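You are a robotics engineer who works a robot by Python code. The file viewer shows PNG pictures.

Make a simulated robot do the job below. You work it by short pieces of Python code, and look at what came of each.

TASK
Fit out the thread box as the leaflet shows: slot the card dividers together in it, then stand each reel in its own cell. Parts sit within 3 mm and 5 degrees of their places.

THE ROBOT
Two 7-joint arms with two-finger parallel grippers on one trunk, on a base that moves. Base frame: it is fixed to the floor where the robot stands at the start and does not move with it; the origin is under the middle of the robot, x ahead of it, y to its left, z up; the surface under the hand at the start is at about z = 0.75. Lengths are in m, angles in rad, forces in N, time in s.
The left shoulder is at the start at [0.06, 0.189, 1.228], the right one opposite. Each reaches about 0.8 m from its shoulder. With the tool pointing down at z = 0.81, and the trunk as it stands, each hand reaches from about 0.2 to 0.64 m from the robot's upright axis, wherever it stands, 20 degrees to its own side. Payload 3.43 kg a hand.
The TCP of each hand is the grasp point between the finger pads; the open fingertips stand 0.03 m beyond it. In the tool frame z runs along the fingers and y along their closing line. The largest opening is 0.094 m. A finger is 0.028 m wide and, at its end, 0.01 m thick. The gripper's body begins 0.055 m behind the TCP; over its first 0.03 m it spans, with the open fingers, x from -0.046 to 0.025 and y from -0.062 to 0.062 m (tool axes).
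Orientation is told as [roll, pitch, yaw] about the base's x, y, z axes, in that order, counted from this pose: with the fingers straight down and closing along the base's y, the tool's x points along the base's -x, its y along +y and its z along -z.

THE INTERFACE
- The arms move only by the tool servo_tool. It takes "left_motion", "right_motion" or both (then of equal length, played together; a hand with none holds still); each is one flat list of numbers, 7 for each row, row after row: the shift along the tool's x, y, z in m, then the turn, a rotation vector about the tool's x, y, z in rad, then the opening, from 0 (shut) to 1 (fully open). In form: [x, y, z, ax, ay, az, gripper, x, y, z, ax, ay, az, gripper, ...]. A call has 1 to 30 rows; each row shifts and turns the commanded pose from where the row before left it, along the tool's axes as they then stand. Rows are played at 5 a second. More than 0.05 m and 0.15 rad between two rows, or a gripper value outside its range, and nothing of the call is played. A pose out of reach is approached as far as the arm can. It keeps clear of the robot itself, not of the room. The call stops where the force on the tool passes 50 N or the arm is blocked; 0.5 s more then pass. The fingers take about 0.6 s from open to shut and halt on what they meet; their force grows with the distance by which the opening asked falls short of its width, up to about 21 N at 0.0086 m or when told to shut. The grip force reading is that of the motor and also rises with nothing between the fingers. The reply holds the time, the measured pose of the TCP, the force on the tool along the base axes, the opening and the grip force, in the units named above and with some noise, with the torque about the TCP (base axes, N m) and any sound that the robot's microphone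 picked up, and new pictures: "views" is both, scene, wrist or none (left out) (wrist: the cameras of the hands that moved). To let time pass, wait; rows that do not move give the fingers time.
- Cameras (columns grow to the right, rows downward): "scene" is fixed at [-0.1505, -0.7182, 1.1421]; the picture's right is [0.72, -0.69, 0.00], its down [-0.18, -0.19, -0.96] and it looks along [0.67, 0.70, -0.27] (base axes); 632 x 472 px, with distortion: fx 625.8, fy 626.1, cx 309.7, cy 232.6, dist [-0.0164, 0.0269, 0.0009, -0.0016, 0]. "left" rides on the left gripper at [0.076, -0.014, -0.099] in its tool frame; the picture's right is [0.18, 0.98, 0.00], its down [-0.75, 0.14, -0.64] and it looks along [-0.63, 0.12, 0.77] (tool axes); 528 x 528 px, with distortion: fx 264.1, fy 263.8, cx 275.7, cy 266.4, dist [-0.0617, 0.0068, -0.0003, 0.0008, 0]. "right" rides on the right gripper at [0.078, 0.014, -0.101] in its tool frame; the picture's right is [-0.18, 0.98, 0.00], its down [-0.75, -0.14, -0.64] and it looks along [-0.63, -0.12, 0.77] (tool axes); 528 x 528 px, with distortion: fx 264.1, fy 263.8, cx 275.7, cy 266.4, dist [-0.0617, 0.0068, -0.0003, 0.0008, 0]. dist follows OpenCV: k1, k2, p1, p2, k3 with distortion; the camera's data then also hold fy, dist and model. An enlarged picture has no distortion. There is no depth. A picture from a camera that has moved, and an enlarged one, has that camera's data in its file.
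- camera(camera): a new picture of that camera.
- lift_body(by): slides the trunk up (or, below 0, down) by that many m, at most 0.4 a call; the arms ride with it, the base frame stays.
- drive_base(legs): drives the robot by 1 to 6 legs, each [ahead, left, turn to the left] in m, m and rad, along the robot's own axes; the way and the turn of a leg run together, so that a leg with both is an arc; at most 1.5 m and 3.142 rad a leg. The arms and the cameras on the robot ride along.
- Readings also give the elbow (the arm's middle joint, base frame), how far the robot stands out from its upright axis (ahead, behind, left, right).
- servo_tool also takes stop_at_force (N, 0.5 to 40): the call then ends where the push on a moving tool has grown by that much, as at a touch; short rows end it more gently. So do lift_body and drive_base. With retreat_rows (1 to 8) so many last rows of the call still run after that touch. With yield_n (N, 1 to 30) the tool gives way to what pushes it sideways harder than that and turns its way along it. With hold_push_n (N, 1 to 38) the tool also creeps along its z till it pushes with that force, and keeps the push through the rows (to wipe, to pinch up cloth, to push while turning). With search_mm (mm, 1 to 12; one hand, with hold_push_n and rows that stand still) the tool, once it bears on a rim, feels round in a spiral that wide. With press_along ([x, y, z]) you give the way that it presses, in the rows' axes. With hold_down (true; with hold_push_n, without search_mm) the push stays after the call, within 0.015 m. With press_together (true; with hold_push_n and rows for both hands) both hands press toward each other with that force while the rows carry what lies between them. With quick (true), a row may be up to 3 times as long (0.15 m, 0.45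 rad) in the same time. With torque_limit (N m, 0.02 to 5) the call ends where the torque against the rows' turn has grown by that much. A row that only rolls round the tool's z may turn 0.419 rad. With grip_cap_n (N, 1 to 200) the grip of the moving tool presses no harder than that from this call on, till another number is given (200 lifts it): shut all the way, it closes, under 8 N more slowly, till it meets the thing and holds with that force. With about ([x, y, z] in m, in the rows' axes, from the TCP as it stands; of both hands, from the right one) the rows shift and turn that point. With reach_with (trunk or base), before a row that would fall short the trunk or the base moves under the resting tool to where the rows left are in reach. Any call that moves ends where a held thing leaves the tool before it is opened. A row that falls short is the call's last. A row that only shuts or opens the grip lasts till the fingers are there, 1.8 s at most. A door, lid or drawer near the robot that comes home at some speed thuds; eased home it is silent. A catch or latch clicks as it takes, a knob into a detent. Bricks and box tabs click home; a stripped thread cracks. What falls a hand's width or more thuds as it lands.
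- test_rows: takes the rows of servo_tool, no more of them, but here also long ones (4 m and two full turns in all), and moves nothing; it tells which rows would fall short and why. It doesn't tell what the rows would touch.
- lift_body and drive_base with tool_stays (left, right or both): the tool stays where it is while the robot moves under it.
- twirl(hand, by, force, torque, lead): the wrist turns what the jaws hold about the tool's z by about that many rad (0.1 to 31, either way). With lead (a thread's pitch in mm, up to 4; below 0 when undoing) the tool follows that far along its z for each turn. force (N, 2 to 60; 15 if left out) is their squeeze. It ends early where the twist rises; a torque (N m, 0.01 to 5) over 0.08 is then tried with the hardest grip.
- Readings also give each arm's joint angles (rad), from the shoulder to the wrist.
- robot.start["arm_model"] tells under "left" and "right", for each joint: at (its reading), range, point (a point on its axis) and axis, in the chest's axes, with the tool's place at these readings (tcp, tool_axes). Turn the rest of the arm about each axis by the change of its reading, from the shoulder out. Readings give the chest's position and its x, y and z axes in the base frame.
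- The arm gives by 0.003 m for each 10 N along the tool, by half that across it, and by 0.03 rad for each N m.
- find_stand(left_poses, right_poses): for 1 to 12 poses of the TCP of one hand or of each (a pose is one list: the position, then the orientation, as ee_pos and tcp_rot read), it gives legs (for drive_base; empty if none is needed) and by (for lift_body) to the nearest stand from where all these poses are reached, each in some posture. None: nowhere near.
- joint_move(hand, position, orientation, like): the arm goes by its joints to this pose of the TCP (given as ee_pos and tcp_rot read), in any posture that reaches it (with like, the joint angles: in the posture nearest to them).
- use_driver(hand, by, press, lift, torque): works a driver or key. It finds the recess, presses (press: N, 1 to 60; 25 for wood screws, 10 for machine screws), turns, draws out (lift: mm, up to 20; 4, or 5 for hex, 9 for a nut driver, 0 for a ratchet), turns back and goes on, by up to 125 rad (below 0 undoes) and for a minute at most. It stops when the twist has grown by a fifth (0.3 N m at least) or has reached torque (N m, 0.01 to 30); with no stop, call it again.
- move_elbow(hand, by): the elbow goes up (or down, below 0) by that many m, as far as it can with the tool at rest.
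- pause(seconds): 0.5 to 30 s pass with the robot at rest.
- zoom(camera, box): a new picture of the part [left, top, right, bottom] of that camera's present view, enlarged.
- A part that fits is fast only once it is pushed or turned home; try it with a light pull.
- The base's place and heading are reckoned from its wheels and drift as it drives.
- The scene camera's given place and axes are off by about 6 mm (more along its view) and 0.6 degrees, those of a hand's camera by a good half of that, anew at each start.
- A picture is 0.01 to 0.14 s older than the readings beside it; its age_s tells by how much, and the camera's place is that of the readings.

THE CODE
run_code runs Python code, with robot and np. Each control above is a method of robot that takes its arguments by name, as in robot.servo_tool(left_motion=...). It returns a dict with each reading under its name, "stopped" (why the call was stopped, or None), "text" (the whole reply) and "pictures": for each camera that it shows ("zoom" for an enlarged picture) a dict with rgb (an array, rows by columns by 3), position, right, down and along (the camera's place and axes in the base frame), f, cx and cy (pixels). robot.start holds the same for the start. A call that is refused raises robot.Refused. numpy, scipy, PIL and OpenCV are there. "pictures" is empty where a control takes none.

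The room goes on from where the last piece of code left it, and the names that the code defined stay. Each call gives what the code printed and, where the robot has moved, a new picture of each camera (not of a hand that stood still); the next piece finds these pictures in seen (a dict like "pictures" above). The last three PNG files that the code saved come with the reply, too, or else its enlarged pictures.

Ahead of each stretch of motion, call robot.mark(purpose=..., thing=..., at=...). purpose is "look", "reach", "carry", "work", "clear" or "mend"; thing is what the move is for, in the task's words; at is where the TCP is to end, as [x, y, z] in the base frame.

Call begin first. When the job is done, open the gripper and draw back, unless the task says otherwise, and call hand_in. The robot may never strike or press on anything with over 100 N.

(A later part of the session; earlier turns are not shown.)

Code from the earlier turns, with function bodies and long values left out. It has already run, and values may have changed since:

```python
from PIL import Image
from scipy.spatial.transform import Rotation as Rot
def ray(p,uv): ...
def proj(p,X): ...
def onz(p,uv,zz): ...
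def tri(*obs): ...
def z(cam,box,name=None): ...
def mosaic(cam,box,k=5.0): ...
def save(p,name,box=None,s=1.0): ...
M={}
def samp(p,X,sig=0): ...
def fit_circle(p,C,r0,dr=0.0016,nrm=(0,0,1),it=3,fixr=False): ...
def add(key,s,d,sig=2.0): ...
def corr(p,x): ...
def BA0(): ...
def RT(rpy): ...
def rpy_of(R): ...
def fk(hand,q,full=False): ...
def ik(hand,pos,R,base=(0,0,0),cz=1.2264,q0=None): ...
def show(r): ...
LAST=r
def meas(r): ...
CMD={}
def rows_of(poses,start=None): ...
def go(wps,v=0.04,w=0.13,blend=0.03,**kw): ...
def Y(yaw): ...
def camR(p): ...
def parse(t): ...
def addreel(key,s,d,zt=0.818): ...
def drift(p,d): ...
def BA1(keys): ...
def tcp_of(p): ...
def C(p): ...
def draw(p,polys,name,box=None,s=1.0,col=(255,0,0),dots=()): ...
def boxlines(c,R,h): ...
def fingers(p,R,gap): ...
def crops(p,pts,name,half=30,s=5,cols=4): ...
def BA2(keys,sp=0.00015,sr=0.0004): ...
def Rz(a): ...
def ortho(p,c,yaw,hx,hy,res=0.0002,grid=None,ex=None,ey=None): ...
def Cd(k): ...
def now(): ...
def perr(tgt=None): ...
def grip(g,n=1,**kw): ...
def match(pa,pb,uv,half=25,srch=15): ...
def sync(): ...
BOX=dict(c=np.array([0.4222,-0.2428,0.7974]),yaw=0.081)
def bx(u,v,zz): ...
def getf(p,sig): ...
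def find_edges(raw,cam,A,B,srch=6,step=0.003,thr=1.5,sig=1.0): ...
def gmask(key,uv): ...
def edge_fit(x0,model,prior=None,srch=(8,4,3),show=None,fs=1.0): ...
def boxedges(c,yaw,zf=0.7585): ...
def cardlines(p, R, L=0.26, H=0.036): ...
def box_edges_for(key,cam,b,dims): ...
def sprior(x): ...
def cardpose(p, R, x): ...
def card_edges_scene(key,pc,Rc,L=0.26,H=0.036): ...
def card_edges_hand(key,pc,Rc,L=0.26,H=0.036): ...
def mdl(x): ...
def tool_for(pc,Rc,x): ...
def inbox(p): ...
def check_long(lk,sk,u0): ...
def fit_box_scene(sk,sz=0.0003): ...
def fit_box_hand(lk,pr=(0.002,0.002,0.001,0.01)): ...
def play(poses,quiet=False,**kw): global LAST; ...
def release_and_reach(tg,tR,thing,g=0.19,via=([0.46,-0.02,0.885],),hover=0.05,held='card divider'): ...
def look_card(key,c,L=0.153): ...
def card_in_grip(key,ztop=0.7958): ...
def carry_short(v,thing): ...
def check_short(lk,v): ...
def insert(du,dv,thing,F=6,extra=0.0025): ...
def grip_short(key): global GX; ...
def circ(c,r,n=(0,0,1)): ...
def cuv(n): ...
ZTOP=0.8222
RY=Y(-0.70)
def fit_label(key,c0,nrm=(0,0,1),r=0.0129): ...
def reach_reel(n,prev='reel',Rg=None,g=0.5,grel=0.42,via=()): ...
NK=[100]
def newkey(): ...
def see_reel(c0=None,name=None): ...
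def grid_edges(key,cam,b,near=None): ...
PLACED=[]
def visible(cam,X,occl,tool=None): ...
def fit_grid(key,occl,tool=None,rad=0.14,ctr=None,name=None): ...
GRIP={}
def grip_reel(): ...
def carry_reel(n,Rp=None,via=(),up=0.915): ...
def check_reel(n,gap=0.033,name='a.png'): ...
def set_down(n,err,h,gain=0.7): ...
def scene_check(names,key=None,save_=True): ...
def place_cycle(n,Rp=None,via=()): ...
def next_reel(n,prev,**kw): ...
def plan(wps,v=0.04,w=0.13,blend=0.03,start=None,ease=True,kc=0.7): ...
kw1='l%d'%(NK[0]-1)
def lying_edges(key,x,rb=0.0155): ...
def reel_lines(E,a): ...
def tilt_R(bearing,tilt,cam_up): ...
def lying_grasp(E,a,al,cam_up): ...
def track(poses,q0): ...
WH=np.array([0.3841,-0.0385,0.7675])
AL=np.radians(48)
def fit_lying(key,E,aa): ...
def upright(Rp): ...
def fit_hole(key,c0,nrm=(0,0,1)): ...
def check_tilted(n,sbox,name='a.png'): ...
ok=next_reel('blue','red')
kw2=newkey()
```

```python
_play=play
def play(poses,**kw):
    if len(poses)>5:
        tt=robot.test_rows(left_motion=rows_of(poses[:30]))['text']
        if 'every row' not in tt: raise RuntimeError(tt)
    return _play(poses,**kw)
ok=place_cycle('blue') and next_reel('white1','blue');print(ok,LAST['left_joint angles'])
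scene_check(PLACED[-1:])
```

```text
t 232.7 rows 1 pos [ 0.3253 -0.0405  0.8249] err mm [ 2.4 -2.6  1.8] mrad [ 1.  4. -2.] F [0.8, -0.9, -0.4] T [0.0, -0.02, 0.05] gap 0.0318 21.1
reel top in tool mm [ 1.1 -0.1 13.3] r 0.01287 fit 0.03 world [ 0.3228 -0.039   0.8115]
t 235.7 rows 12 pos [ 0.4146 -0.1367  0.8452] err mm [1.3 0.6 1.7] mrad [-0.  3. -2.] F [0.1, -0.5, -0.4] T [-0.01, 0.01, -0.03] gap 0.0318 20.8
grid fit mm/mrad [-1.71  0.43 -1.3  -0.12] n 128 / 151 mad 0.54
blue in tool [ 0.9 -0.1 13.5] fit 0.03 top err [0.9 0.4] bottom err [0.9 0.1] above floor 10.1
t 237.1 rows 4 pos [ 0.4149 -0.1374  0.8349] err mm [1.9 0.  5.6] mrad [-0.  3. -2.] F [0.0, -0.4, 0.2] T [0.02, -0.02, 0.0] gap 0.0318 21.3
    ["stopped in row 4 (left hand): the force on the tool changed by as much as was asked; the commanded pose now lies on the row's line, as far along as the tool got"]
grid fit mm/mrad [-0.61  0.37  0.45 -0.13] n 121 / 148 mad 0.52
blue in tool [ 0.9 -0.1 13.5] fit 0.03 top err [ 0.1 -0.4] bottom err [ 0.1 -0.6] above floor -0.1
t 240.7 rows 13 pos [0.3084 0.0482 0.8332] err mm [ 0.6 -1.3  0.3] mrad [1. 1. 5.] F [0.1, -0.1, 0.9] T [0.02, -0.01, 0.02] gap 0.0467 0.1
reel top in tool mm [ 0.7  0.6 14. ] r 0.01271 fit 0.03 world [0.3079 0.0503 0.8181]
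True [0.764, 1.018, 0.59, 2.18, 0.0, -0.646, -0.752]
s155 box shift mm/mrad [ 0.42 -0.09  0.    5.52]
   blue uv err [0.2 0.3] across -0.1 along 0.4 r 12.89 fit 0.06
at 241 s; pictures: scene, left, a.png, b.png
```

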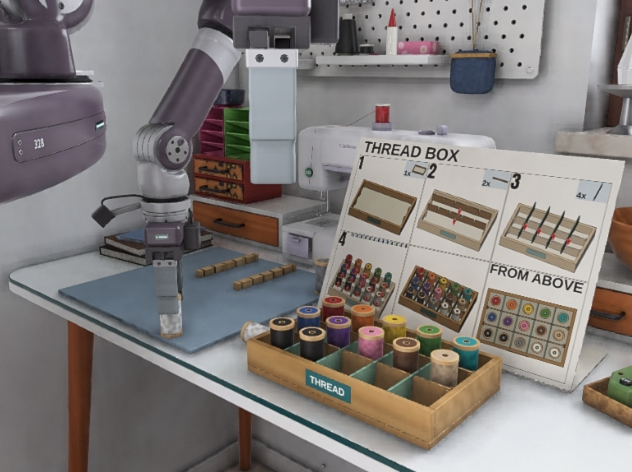

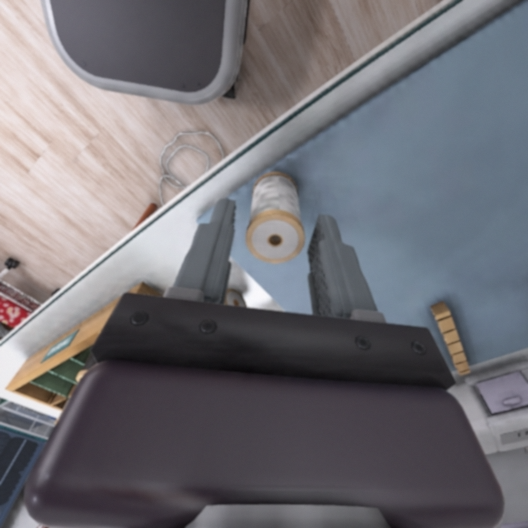

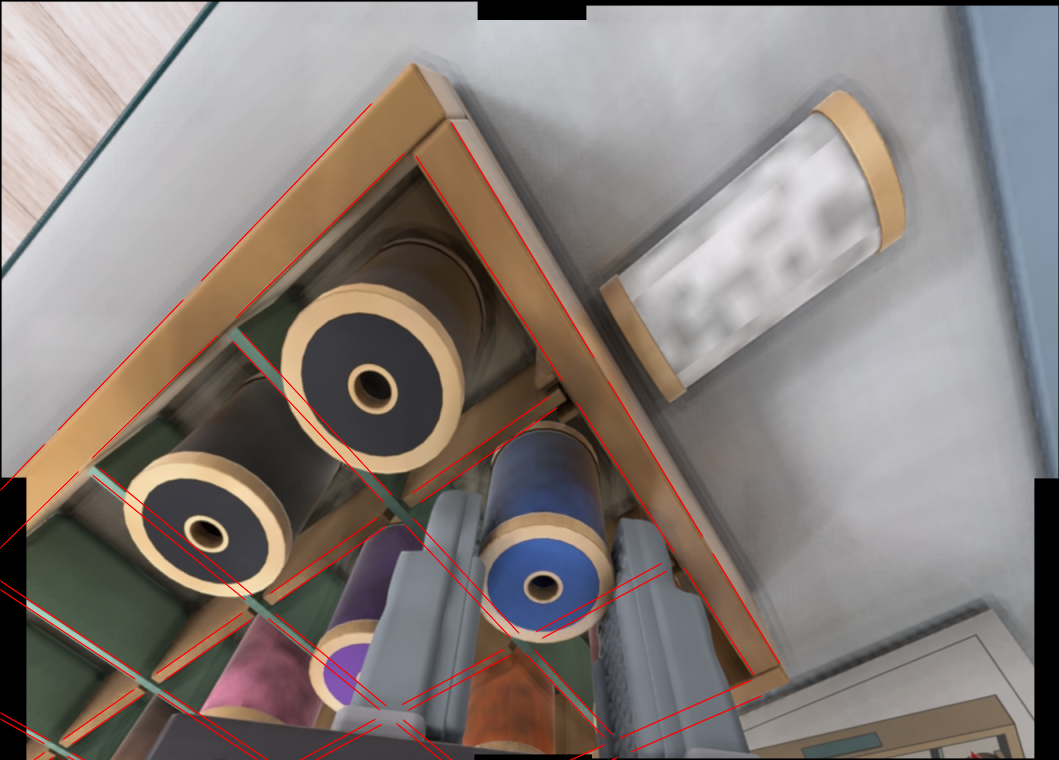

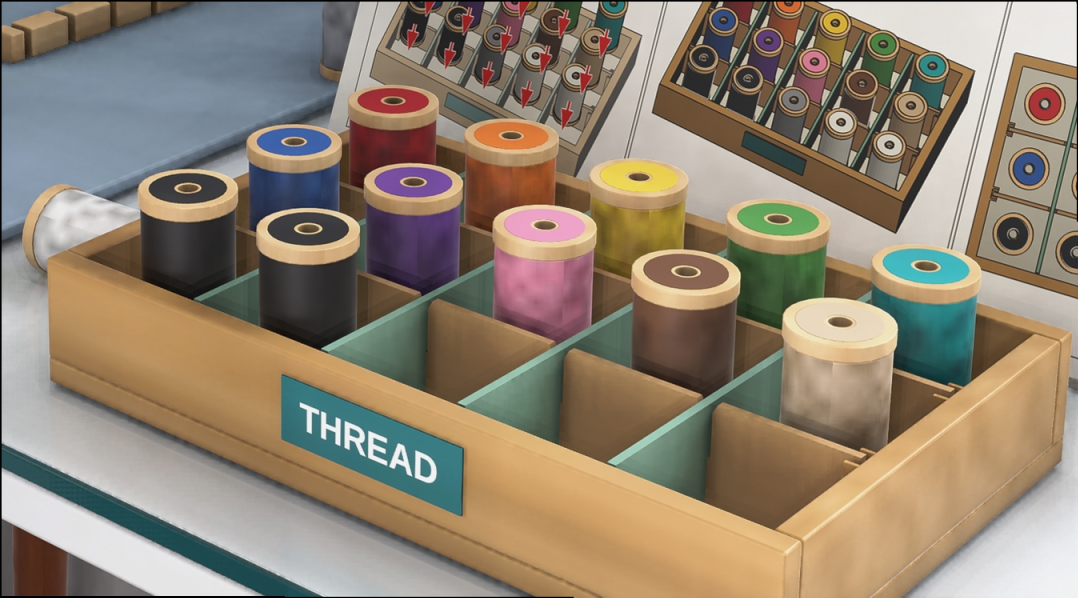

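```python
kb='l%d'%(NK[0]-1)
x0=np.r_[WH,0.13,-1,0.0157]
x,sd=edge_fit(x0,lambda x:sum([lying_edges(k,x) for k in('l6',kb,kw1)],[]),prior=lambda x:(x-x0)/[0.003,0.0001,0.001,0.05,1e-6,0.0001],srch=(10,5,3),show=True);print(x,sd)
WH=x[:3].copy();aw=-np.array([-np.sin(x[3]),np.cos(x[3]),0])
Image.fromarray(np.hstack([draw(C(kb),reel_lines(WH,aw),None)[50:600,700:1200],draw(C(kw1),reel_lines(WH,aw),None)[250:800,800:1300],draw(C('l6'),reel_lines(WH,aw),None)[70:620,650:1150]])).save('a.png')
pg,Rg=lying_grasp(WH,aw,AL,True);t=Rg.T@(WH-pg)
c5=bx(*cuv('white1'),0.835)
def white_paths(b,start,v=0.044,w=0.13):
    Rp=tilt_R(b,np.pi/2-AL,False);tp=bx(*cuv('white2'),ZTOP)-Rp@t
    A=plan([(np.r_[start[0][:2],0.90],None,None),([0.40,-0.15,0.915],Y(1.2),0.5),(pg+[0,0,0.11],Rg,0.5),(pg,Rg,0.5)],v=v,w=w,blend=0.03,start=start,ease=False)
    B=plan([(pg+[0,0,0.10],None,None),([0.41,-0.15,0.93],Y(0.9),None),([0.41,-0.27,0.93],Y(b),None),(tp+[0,0,0.085],Rp,None),(tp,Rp,None)],v=v,w=w,blend=0.03,start=A[-1],ease=False)
    return A,B,tp,Rp
cz=LAST['chest position'][2]
for b in(-1.0,-1.2):
    pre=[(np.r_[CMD['p'][:2],0.915],RY,0),(np.r_[c5[:2],0.915],RY,0),(c5,RY,0)]
    A,B,tp,Rp=white_paths(b,pre[-1],v=0.12,w=0.45)
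    print(b,len(pre+A+B),robot.test_rows(left_motion=rows_of((pre+A+B)[:30]))['text'])
    A,B,tp,Rp=white_paths(b,pre[-1],v=0.06,w=0.2)
    Q=track(pre+A+B,LAST['left_joint angles']);print(len(A),len(B))
    if b==-1.0: print(Q.round(2))
```

```text
[('l6', 14, 0.0), ('l6', 14, 0.1), ('l154', 14, 0.6), ('l154', 14, -0.4), ('l135', 11, -0.7)]
[ 0.3839 -0.0385  0.767   0.1339 -1.      0.0158] [0.0001 0.0001 0.0002 0.0039 0.     0.    ]
-1.0 26 left hand would fall short: row 2, 24, 25, 26 (row 2: the arm would meet the robot's body; short by 0.329 m and 0.0 rad; another posture of the arm reaches the last pose; with reach_with the robot looks for a place from which the rows are in reach)
19 24
[[ 0.77  0.74  0.51  2.45  0.   -0.55 -0.76  0.    0.  ]
 [-0.34  1.08  0.05  1.53  0.    0.48  0.35  0.    0.  ]
 [-0.34  1.3   0.06  1.38  0.    0.4   0.35  0.    0.  ]
 [-0.34  1.16  0.06  1.49  0.    0.44  0.36  0.    0.  ]
 [-0.32  1.1   0.07  1.55  0.    0.42  0.44  0.    0.  ]
 [-0.3   1.06  0.09  1.6   0.    0.39  0.56  0.    0.  ]
 [-0.28  1.02  0.11  1.67  0.    0.34  0.71  0.    0.  ]
 [-0.24  0.98  0.13  1.73  0.    0.29  0.87  0.    0.  ]
 [-0.21  0.95  0.16  1.79  0.    0.25  1.03  0.    0.  ]
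 [-0.17  0.92  0.18  1.84  0.    0.2   1.19  0.    0.  ]
 [-0.12  0.89  0.2   1.9   0.    0.16  1.34  0.    0.  ]
 [-0.08  0.86  0.22  1.94  0.    0.12  1.49  0.    0.  ]
 [-0.03  0.84  0.24  1.99  0.    0.08  1.64  0.    0.  ]
 [ 0.04  0.69  0.47  1.9   0.28  0.07  1.48  0.    0.  ]
 [ 0.15  0.33  1.06  1.58  0.67  0.15  1.14  0.    0.  ]
 [ 0.31  0.04  1.51  1.34  0.98  0.29  0.79  0.    0.  ]
 [ 0.52 -0.03  1.66  1.3   1.27  0.44  0.4   0.    0.  ]
 [ 0.75  0.05  1.66  1.3   1.39  0.6   0.15  0.    0.  ]
 [ 0.94  0.17  1.66  1.24  1.35  0.74  0.07  0.    0.  ]
 [ 1.06  0.31  1.65  1.14  1.32  0.82  0.04  0.    0.  ]
 [ 1.08  0.53  1.64  0.98  1.33  0.84 -0.    0.    0.  ]
 [ 1.08  0.87  1.54  0.76  1.36  0.83 -0.04  0.    0.  ]
 [ 1.08  0.55  1.6   1.01  1.34  0.83 -0.02  0.    0.  ]
 [ 1.03  0.35  1.6   1.17  1.34  0.8   0.    0.    0.  ]
 [ 0.91  0.23  1.6   1.26  1.36  0.72  0.02  0.    0.  ]
 [ 0.75  0.14  1.57  1.32  1.37  0.61  0.06  0.    0.  ]
 [ 0.57  0.11  1.48  1.39  1.33  0.47  0.16  0.    0.  ]
 [ 0.39  0.17  1.31  1.49  1.22  0.33  0.3   0.    0.  ]
 [ 0.24  0.36  0.97  1.67  1.03  0.19  0.5   0.    0.  ]
 [ 0.13  0.61  0.54  1.89  0.76  0.1   0.71  0.    0.  ]
 [ 0.07  0.74  0.31  1.99  0.25  0.1   1.12  0.    0.  ]
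 [ 0.02  0.76  0.29  1.96  0.03  0.14  1.21  0.    0.  ]
 [-0.01  0.77  0.28  1.94  0.    0.16  1.08  0.    0.  ]
 [-0.03  0.78  0.26  1.91  0.    0.19  0.91  0.    0.  ]
 [-0.06  0.8   0.25  1.88  0.    0.21  0.74  0.    0.  ]
 [-0.08  0.82  0.24  1.85  0.    0.24  0.57  0.    0.  ]
 [-0.1   0.83  0.23  1.82  0.    0.26  0.4   0.    0.  ]
 [-0.13  0.85  0.21  1.79  0.    0.29  0.23  0.    0.  ]
 [-0.15  0.85  0.21  1.78  0.    0.26  0.09  0.    0.  ]
 [-0.17  0.84  0.24  1.81  0.04  0.17 -0.06  0.    0.  ]
 [-0.19  0.6   0.66  1.61  0.3   0.07 -0.38  0.    0.  ]
 [-0.21  0.6   0.66  1.73 -0.14 -0.2   0.06  0.    0.  ]
 [-0.23  0.58  0.76  1.77 -0.06 -0.48  0.    0.    0.  ]
 [-0.26  0.6   0.84  1.77 -0.03 -0.71 -0.    0.    0.  ]
 [-0.28  0.7   0.91  1.7  -0.01 -0.89 -0.    0.    0.  ]
 [-0.28  0.91  0.91  1.52 -0.01 -0.93 -0.    0.    0.  ]]
-1.2 26 left hand would fall short: row 2, 26 (row 2: the arm would meet the robot's body; short by 0.329 m and 0.0 rad; another posture of the arm reaches the last pose; with reach_with the robot looks for a place from which the rows are in reach)
19 25
at 241 s; pictures: scene, a.png
```

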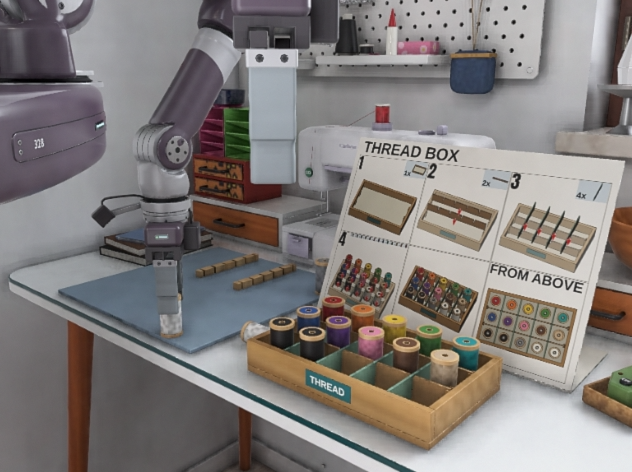

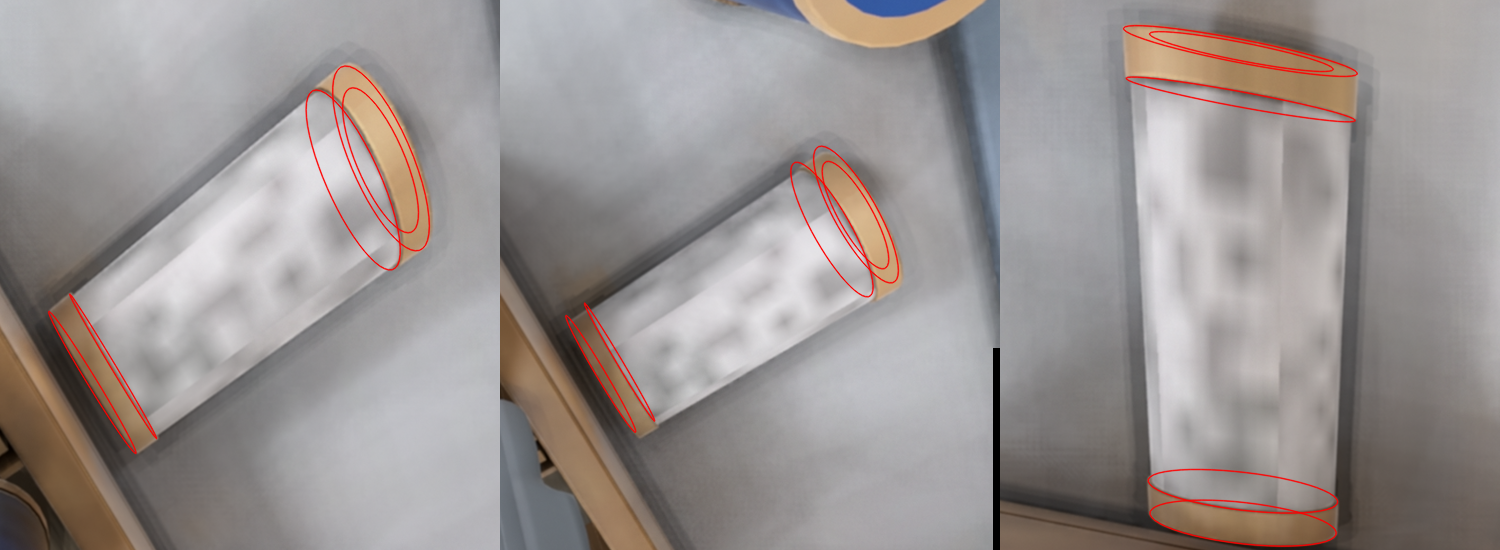

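```python
for cellname in('white2','white1'):
  for b in(-1.1,-1.3,-1.49):
    Rp=tilt_R(b,np.pi/2-AL,False);tp=bx(*cuv(cellname),ZTOP)-Rp@t
    pre=[(np.r_[CMD['p'][:2],0.915],RY,0),(np.array([0.385,-0.04,0.915]),RY,0),(np.array([0.42,-0.25,0.93]),Y(b),0)]
    B=plan([(tp+[0,0,0.085],Rp,None),(tp+[0,0,-0.004],Rp,None)],v=0.03,w=0.13,blend=0.02,start=pre[-1],ease=False)
    print(cellname,b,len(pre+B),robot.test_rows(left_motion=rows_of(pre+B))['text'],track(pre+B,LAST['left_joint angles'])[-1].round(2))
```

```text
white2 -1.1 13 left hand would fall short: row 7, 10, 11, 12, 13 (row 7: joint 3 at its end (1 is at the shoulder); short by 0.004 m and 0.035 rad; another posture of the arm reaches the last pose; with reach_with the robot looks for a place from which the rows are in reach) [-0.22  1.28  0.27  1.94 -0.13 -1.07 -0.07  0.    0.  ]
white2 -1.3 13 every row is in reach [-0.1   0.56  1.66  0.78  2.54  0.61 -3.    0.    0.01]
white2 -1.49 13 every row is in reach [-0.02  0.59  1.63  0.73  2.19  0.61 -2.91  0.    0.  ]
white1 -1.1 13 left hand would fall short: row 8, 10, 11, 12, 13 (row 8: joint 3 at its end (1 is at the shoulder); short by 0.015 m and 0.105 rad; another posture of the arm reaches the last pose; with reach_with the robot looks for a place from which the rows are in reach) [-0.28  0.62  1.66  0.57  2.86  0.44 -2.97  0.    0.05]
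white1 -1.3 13 every row is in reach [-0.21  0.65  1.6   0.61  2.58  0.48 -2.92  0.    0.  ]
white1 -1.49 13 every row is in reach [-0.13  0.68  1.61  0.51  2.13  0.5  -2.7   0.    0.  ]
at 241 s; pictures: scene
```

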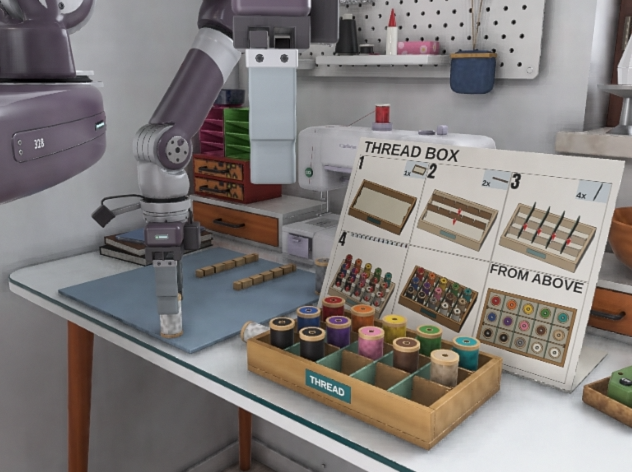

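```python
def roll_path(start,tp,Rp,v=0.036,w=0.13,sgn=1,hz=0.088):
    p0,R0_,g=start
    up=p0+[0,0,0.125];hv=tp+[0,0,hz]
    Rl=Rp@Rot.from_rotvec([0,0,-sgn*np.pi]).as_matrix()   # same lean as at the cell, not yet rolled
    rv=Rot.from_matrix(R0_.T@Rl).as_rotvec()
    Rs=lambda s:R0_@Rot.from_rotvec(rv*s).as_matrix()@Rot.from_rotvec([0,0,sgn*np.pi*s]).as_matrix()
    W=[(up,None,None)]+[(up*(1-s)+hv*s,Rs(s),None) for s in(1/3,2/3,1)]+[(tp+[0,0,0.032],Rp,None)]
    ps=plan([(p0+[0,0,0.012],None,None)],v=0.012,ease=False,start=start)
    ps+=plan(W,v=v,w=w,blend=0.02,start=ps[-1],ease=False)
    return ps+plan([(tp+[0,0,0.010],Rp,None)],v=0.011,start=ps[-1],ease=False)
for b in(-1.5,-1.65):
  for sgn in(1,-1):
    Rp=tilt_R(b,np.pi/2-AL,False);tp=bx(*cuv('white2'),ZTOP)-Rp@t
    pre=[(np.r_[CMD['p'][:2],0.915],RY,0),(np.array([0.385,-0.04,0.915]),RY,0),(np.r_[c5[:2],0.915],RY,0),(c5,RY,0)]
    A=plan([(np.r_[c5[:2],0.90],None,None),([0.40,-0.17,0.915],Y(0.9),0.5),(pg+[0,0,0.11],Rg,0.5),(pg,Rg,0.5)],v=0.12,w=0.45,blend=0.03,start=pre[-1],ease=False,kc=0)
    B=roll_path(A[-1],tp,Rp,v=0.15,w=0.5,sgn=sgn)
    print(b,sgn,len(pre+A+B),robot.test_rows(left_motion=rows_of((pre+A+B)[:30]))['text'])
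    Q=track(pre+A+B,LAST['left_joint angles']);print(Q[len(pre+A)-1].round(2),Q[-1].round(2))
```

```text
-1.5 1 25 every row is in reach
[ 1.08  0.88  1.52  0.79  1.37  0.83 -0.06  0.    0.  ] [-0.01  0.52  1.65  0.77  2.16  0.6  -2.88  0.    0.  ]
-1.5 -1 25 every row is in reach
[ 1.08  0.88  1.52  0.79  1.37  0.83 -0.06  0.    0.  ] [-0.01  1.02  0.64  1.65  2.47  0.85  2.99  0.    0.  ]
-1.65 1 25 every row is in reach
[ 1.08  0.88  1.52  0.79  1.37  0.83 -0.06  0.    0.  ] [ 0.04  0.55  1.64  0.67  1.85  0.62 -2.74  0.    0.  ]
-1.65 -1 25 every row is in reach
[ 1.08  0.88  1.52  0.79  1.37  0.83 -0.06  0.    0.  ] [0.04 1.11 0.47 1.7  2.27 0.81 2.99 0.   0.  ]
at 241 s; pictures: scene
```

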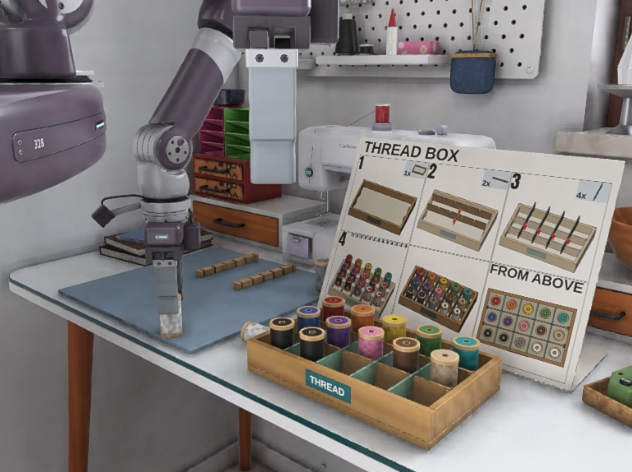

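```python
ok=place_cycle('white1',via=[(np.array([0.385,-0.05,0.915]),RY,None)]);print(ok,LAST['left_joint angles'])
```

```text
t 241.3 rows 1 pos [0.3083 0.0477 0.8329] err mm [ 0.5 -1.8  0. ] mrad [ 0.  5. -5.] F [0.2, 0.2, -0.2] T [0.0, 0.02, 0.03] gap 0.0316 20.9
reel top in tool mm [ 1.1  0.  13.5] r 0.01284 fit 0.03 world [0.3067 0.0487 0.8194]
t 246.2 rows 19 pos [ 0.3803 -0.3548  0.8443] err mm [ 2.3 -1.7  0.6] mrad [ 1.  2. -3.] F [0.4, 0.6, 0.3] T [-0.01, -0.02, -0.04] gap 0.0316 21.2
grid fit mm/mrad [ 1.26 -0.09 -1.63 -3.44] n 151 / 159 mad 0.37
white1 in tool [ 1.1  0.  13.4] fit 0.03 top err [0.3 0.2] bottom err [0.2 0.2] above floor 10.5
t 247.6 rows 4 pos [ 0.378  -0.3538  0.8344] err mm [ 0.1 -0.6  5.2] mrad [ 1.  2. -3.] F [0.3, -0.5, 0.3] T [0.01, 0.01, -0.04] gap 0.0316 20.8
    ["stopped in row 4 (left hand): the force on the tool changed by as much as was asked; the commanded pose now lies on the row's line, as far along as the tool got"]
grid fit mm/mrad [ 0.6   0.59 -2.35 -4.  ] n 133 / 145 mad 0.42
white1 in tool [ 1.1  0.  13.5] fit 0.03 top err [-0.1  0.1] bottom err [0.1 0.1] above floor 0.3
stopped in row 4 (left hand): the force on the tool changed by as much as was asked; the commanded pose now lies on the row's line, as far along as the tool got [-0.335, 1.258, 0.12, 1.351, 0.003, 0.414, 0.337]
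at 248 s; pictures: scene, left, a.png
```

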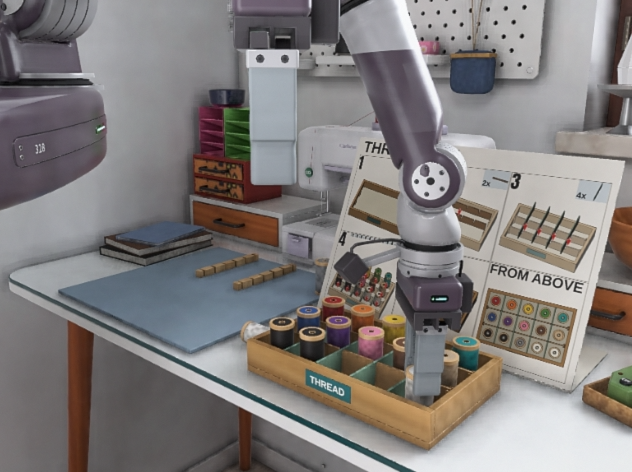

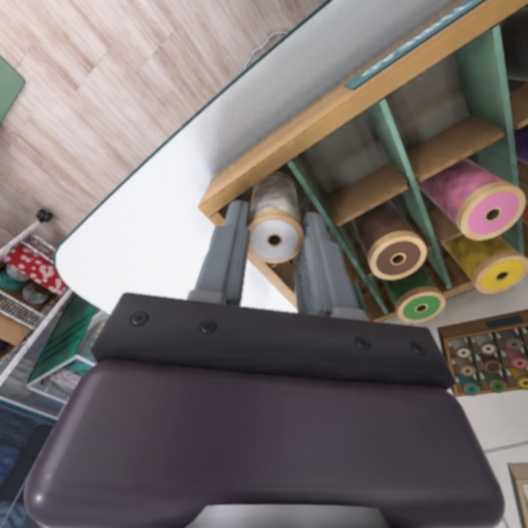

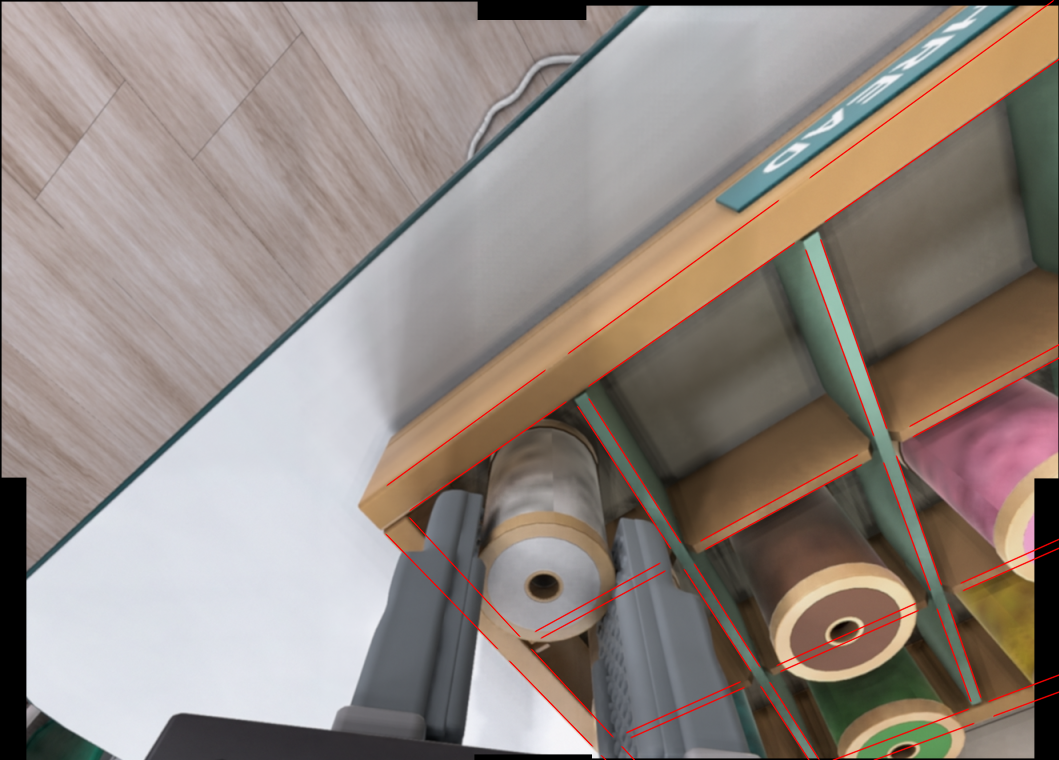

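```python
pg,Rg=lying_grasp(WH,aw,AL,True)
p0=CMD['p'].copy();R0_=CMD['R']
ps0=plan([(p0+[0,0,0.024],None,0.42)],v=0.012,ease=False,start=(p0,R0_,0.42))
ps=ps0+plan([(np.r_[p0[:2],0.90],None,None),([0.40,-0.17,0.915],Y(0.9),0.5),(pg+[0,0.004,0.115],Rg,0.5),(pg+[0,0,0.04],Rg,0.5)],v=0.044,w=0.145,blend=0.03,start=ps0[-1],ease=False,kc=0.4)
ps+=plan([(pg+[0,0,0.016],Rg,0.5)],v=0.012,start=ps[-1],ease=False)
print(len(ps),[round((pp+RR[:,2]*0.03)[2],3) for pp,RR,g in ps],[round((pp+RR[:,2]*0.03)[1],2) for pp,RR,g in ps])
tt=robot.test_rows(left_motion=rows_of(ps[:30]))['text'];print(tt)
if 'every row' in tt:
    robot.mark(purpose='clear',thing='white reel',at=list(p0+[0,0,0.04]))
    play([(p0,R0_,0.42)],quiet=True)
    robot.mark(purpose='reach',thing='lying white reel',at=list(pg))
    r=play(ps);p,R=perr();print(r['left_joint angles'])
    k=newkey();M[k]=mosaic('left',[190,130,370,310],4)
    E2,a2=fit_lying(k,WH,aw);print(E2-WH,a2,aw)
    tip=p+R[:,2]*0.03;print('tip s,w,lat',(tip-E2)@a2,(tip-E2)[2],(tip-E2)@np.cross(a2,[0,0,1.]))
    draw(C(k),reel_lines(E2,a2),'a.png')
    scene_check(['white1'])
```

```text
26 [np.float64(0.816), np.float64(0.828), np.float64(0.861), np.float64(0.87), np.float64(0.872), np.float64(0.874), np.float64(0.875), np.float64(0.876), np.float64(0.878), np.float64(0.879), np.float64(0.881), np.float64(0.882), np.float64(0.883), np.float64(0.884), np.float64(0.883), np.float64(0.882), np.float64(0.881), np.float64(0.88), np.float64(0.88), np.float64(0.88), np.float64(0.879), np.float64(0.873), np.float64(0.849), np.float64(0.805), np.float64(0.793), np.float64(0.781)] [np.float64(-0.35), np.float64(-0.35), np.float64(-0.35), np.float64(-0.34), np.float64(-0.32), np.float64(-0.31), np.float64(-0.29), np.float64(-0.27), np.float64(-0.26), np.float64(-0.24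), np.float64(-0.22), np.float64(-0.21), np.float64(-0.19), np.float64(-0.17), np.float64(-0.16), np.float64(-0.14), np.float64(-0.13), np.float64(-0.11), np.float64(-0.1), np.float64(-0.08), np.float64(-0.07), np.float64(-0.05), np.float64(-0.05), np.float64(-0.05), np.float64(-0.05), np.float64(-0.05)]
every row is in reach
t 254.2 rows 26 pos [ 0.3828 -0.0259  0.8009] err mm [ 0.4  1.5 -0. ] mrad [-3.  3. -0.] F [-0.5, -0.4, 0.2] T [0.01, 0.0, 0.0] gap 0.0465 0.2
true pose [ 0.3836 -0.0265  0.8022] [0.0021 0.8427 1.7041] off mm [1.2  0.94 1.23] mrad [-5.   0.7 -2.1]
[1.094, 0.813, 1.445, 0.965, 1.391, 0.824, -0.106]
[0.0012 0.0008 0.0011] [ 0.1339 -0.991  -0.    ] [ 0.1335 -0.991  -0.    ]
tip s,w,lat 0.011087607782211168 0.01409741979514545 3.7797082887261966e-05
s159 box shift mm/mrad [ 0.31 -0.13  0.    3.92]
   white1 uv err [0.6 1.4] across -0.9 along 1.2 r 12.86 fit 0.05
at 254 s; pictures: scene, left, a.png, b.png
```

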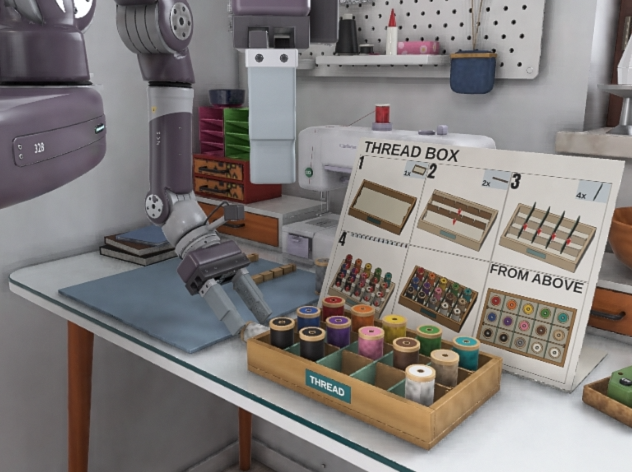

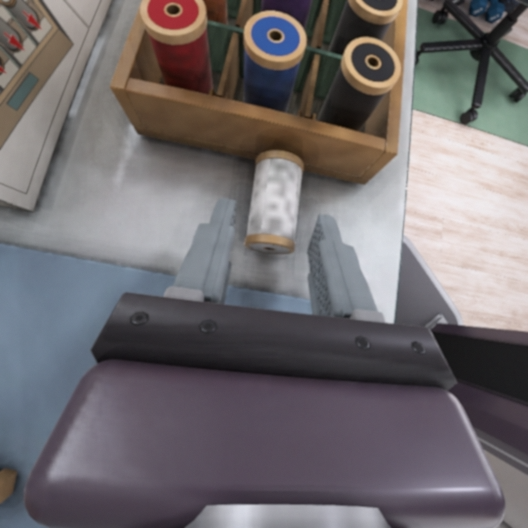

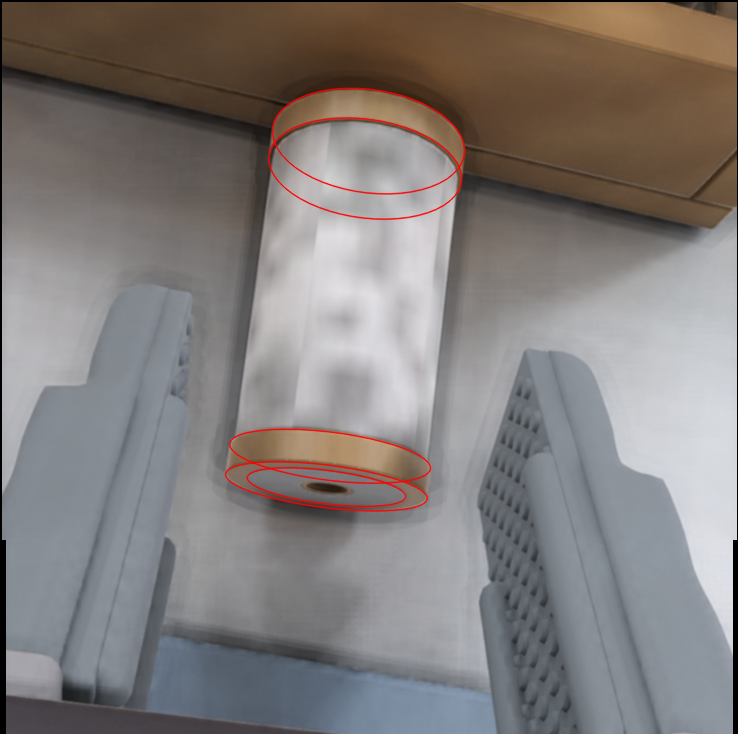

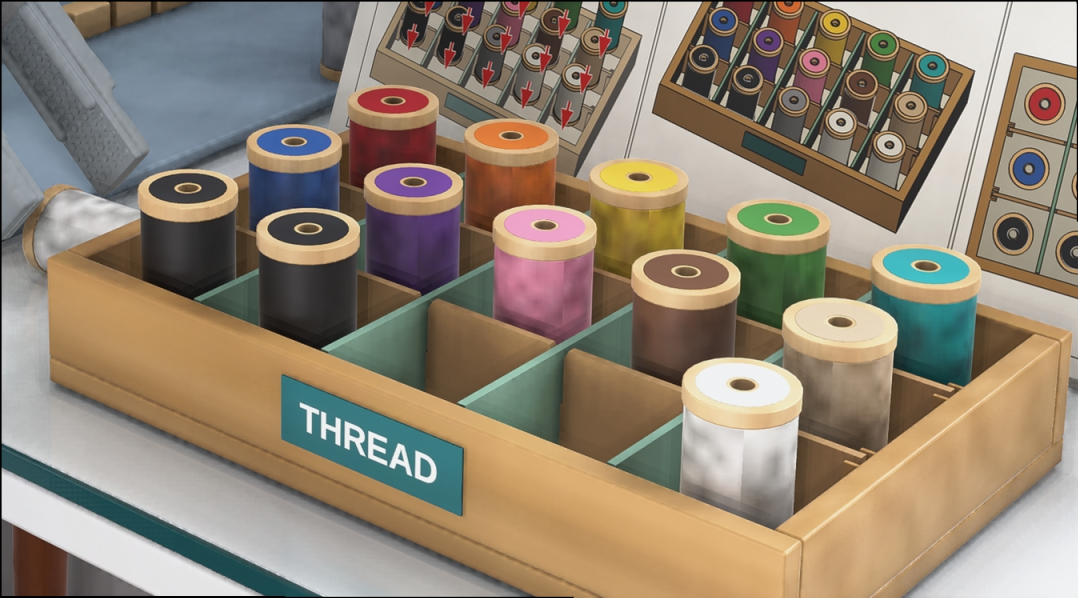

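```python
r=go([(pg,None,None)],v=0.006,stop_at_force=4)
if not r['stopped']:
    r=grip(0.0)
    p,R=perr()
    k=newkey();M[k]=mosaic('left',[205,120,350,290],4);KG=k
    E2,a2=fit_lying(k,E2,a2);print(E2,a2)
    tip=p+R[:,2]*0.03;print('tip s,w,lat',(tip-E2)@a2,(tip-E2)[2],(tip-E2)@np.cross(a2,[0,0,1.]))
    GRIP['t']=R.T@(E2-p);GRIP['ax']=R.T@a2;print(GRIP)
    draw(C(k),reel_lines(E2,a2),'a.png')
    Rp=upright(tilt_R(-1.65,np.pi/2-AL,False));tp=bx(*cuv('white2'),ZTOP)-Rp@GRIP['t']
    st=(CMD['p'].copy(),CMD['R'],0.0)
    def roll_path2(start,tp,Rp,hz=0.088):
        p0,R0_,g=start;sgn=1
        up=p0+[0,0.008,0.125];hv=tp+[0,0,hz]
        Rl=Rp@Rot.from_rotvec([0,0,-np.pi]).as_matrix();rv=Rot.from_matrix(R0_.T@Rl).as_rotvec()
        Rs=lambda s:R0_@Rot.from_rotvec(rv*s).as_matrix()@Rot.from_rotvec([0,0,np.pi*s]).as_matrix()
        W=[(up,None,None)]+[(up*(1-s)+hv*s,Rs(s),None) for s in(1/3,2/3,1)]+[(tp+[0,0,0.032],Rp,None)]
        ps=plan([(p0+[0,0.002,0.012],None,None)],v=0.013,ease=False,start=start)
        ps+=plan(W,v=0.04,w=0.145,blend=0.018,start=ps[-1],ease=False,kc=0.3)
        return ps+plan([(tp+[0,0,0.010],Rp,None)],v=0.011,start=ps[-1],ease=False)
    ps=roll_path2(st,tp,Rp);print(len(ps),tp)
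    print(robot.test_rows(left_motion=rows_of(ps[1::2]+[(tp+[0,0,-0.004],Rp,0)]))['text'])
    print('lowest',np.round([min((pp+RR@(GRIP['t']+GRIP['ax']*s))[2] for s in(0,0.06)) for pp,RR,g in ps],3))
    print('y',np.round([pp[1] for pp,RR,g in ps],3))
    print('cam z',np.round([(pp+RR@[0.083,-0.014,-0.108])[2] for pp,RR,g in ps],3))
    print(track(ps[1::2],r['left_joint angles']).round(2))
```

```text
t 256.2 rows 4 pos [ 0.3833 -0.029   0.7847] err mm [ 0.9 -1.6 -0.2] mrad [-2.  2.  0.] F [-0.3, 0.5, 0.2] T [0.0, 0.0, -0.02] gap 0.0465 0.1
t 256.9 rows 1 pos [ 0.3848 -0.0291  0.7843] err mm [ 2.4 -1.7 -0.6] mrad [-4.  4.  0.] F [1.0, -0.3, -0.3] T [0.0, 0.02, 0.04] gap 0.0312 21.0
true pose [ 0.3827 -0.028   0.787 ] [0.0063 0.8402 1.7078] off mm [ 0.33 -0.52  2.01] mrad [-3.   3.8 -1.6]
[ 0.3841 -0.0369  0.7686] [ 0.1254 -0.9921 -0.    ]
tip s,w,lat 0.013291965982423848 -0.0016759998506670204 0.00013859742098240883
{'t': array([-0.0076, -0.0002,  0.019 ]), 'ax': array([0.6672, 0.0066, 0.7448]), 'tp': array([ 0.378 , -0.3531,  0.8357])}
31 [ 0.3747 -0.2814  0.8313]
every row is in reach
lowest [0.778 0.817 0.856 0.885 0.891 0.891 0.89  0.889 0.887 0.885 0.883 0.88  0.877 0.875 0.872 0.869 0.866 0.863 0.861 0.858 0.856 0.854 0.853 0.852 0.851 0.85
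 0.847 0.833 0.794 0.783 0.772]
y [-0.025 -0.023 -0.021 -0.023 -0.031 -0.041 -0.053 -0.064 -0.075 -0.086 -0.097 -0.109 -0.12  -0.131 -0.142 -0.153 -0.165 -0.176 -0.187 -0.198 -0.209 -0.221
 -0.232 -0.243 -0.254 -0.265 -0.275 -0.281 -0.281 -0.281 -0.281]
cam z [0.931 0.97  1.008 1.038 1.044 1.045 1.045 1.043 1.04  1.036 1.031 1.026 1.02  1.013 1.006 0.999 0.992 0.985 0.978 0.971 0.965 0.959 0.954 0.95  0.947 0.945
 0.942 0.927 0.888 0.877 0.866]
[[ 1.1   0.66  1.46  1.1   1.38  0.82 -0.1   0.    0.  ]
 [ 1.1   0.35  1.44  1.38  1.33  0.83 -0.07  0.    0.  ]
 [ 1.02  0.27  1.51  1.37  1.37  0.83 -0.26  0.    0.  ]
 [ 0.92  0.2   1.59  1.32  1.43  0.83 -0.49  0.    0.  ]
 [ 0.81  0.14  1.66  1.29  1.49  0.82 -0.72  0.    0.  ]
 [ 0.7   0.12  1.66  1.29  1.57  0.8  -0.98  0.    0.  ]
 [ 0.6   0.12  1.66  1.28  1.64  0.79 -1.22  0.    0.  ]
 [ 0.5   0.12  1.66  1.26  1.69  0.77 -1.45  0.    0.  ]
 [ 0.4   0.11  1.66  1.23  1.74  0.74 -1.68  0.    0.  ]
 [ 0.31  0.12  1.66  1.19  1.77  0.72 -1.89  0.    0.  ]
 [ 0.23  0.13  1.66  1.14  1.78  0.69 -2.09  0.    0.  ]
 [ 0.16  0.15  1.66  1.07  1.77  0.66 -2.28  0.    0.  ]
 [ 0.09  0.17  1.66  1.    1.74  0.63 -2.46  0.    0.  ]
 [ 0.04  0.27  1.66  0.89  1.75  0.6  -2.63  0.    0.  ]
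 [ 0.04  0.51  1.64  0.71  1.82  0.61 -2.71  0.    0.  ]]
at 257 s; pictures: scene, left, a.png
```

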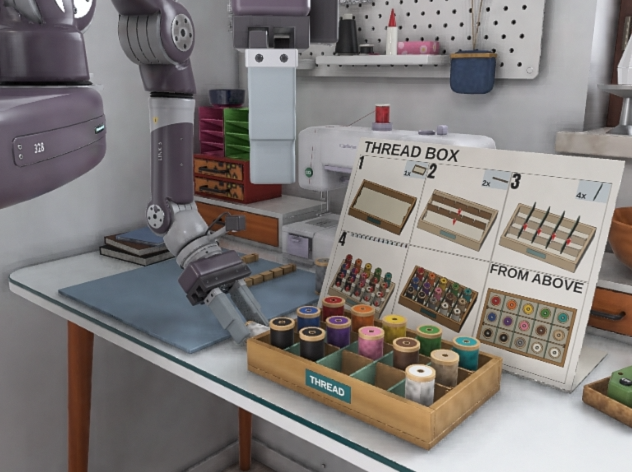

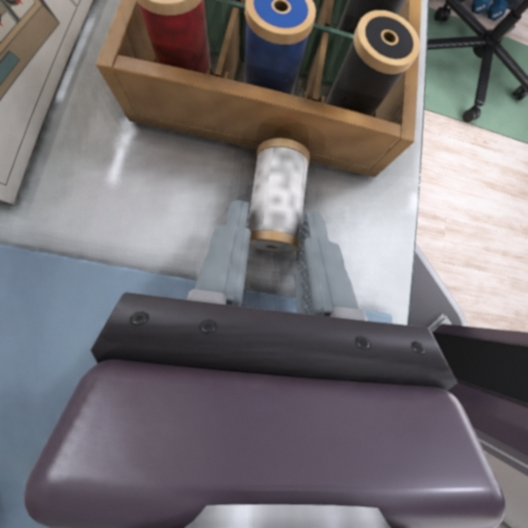

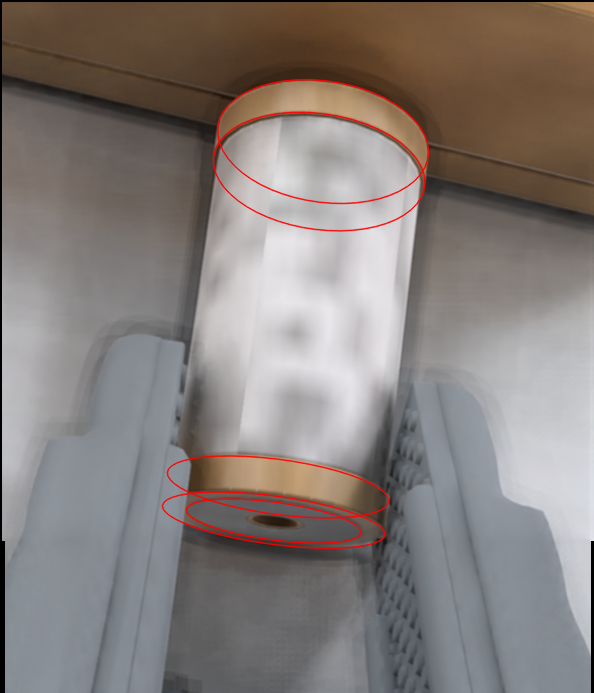

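```python
ps2=ps[:28]+plan([(tp+[0,0,0.026],Rp,None)],v=1,start=ps[27],ease=False)+[ps[-1]]
print(len(ps2),np.round([np.linalg.norm(b[0]-a_[0]) for a_,b in zip(ps2[24:-1],ps2[25:])],3))
robot.mark(purpose='carry',thing='lying white reel',at=list(tp))
r=play(ps2);perr();print(r['left_joint angles'])
e_h,h,e_p=check_tilted('white2',[340,310,445,390])
p,R=tcp_of(M['l%d'%NK[0]]);draw(C('l%d'%NK[0]),reel_lines(p+R@GRIP['t'],R@GRIP['ax']),'c.png',box=[400,300,950,750],s=1.5)
```

```text
30 [0.011 0.01  0.016 0.044 0.016]
t 263.4 rows 30 pos [ 0.3745 -0.2822  0.8407] err mm [-0.2 -0.8 -0.6] mrad [ 0. -1. -2.] F [-0.8, -0.4, 1.1] T [-0.03, 0.01, 0.0] gap 0.0312 20.8
true pose [ 0.3756 -0.2823  0.8427] [-0.0046 -0.7282 -1.6476] off mm [ 0.91 -0.86  1.49] mrad [ 2.1 -3.4 -0.7]
[0.044, 0.585, 1.518, 0.819, 1.904, 0.632, -2.82]
grid fit mm/mrad [ 0.57 -1.56 -0.83 -0.36] n 84 / 89 mad 0.36
white2 by pose [ 1.1 -0.8] by hand view [0.6 0.8] h 12.3 | scene across 1.2 1.2 hand view across -0.3 scene along 1.5 fit 0.08
at 263 s; pictures: scene, left, a.png, b.png, c.png
```

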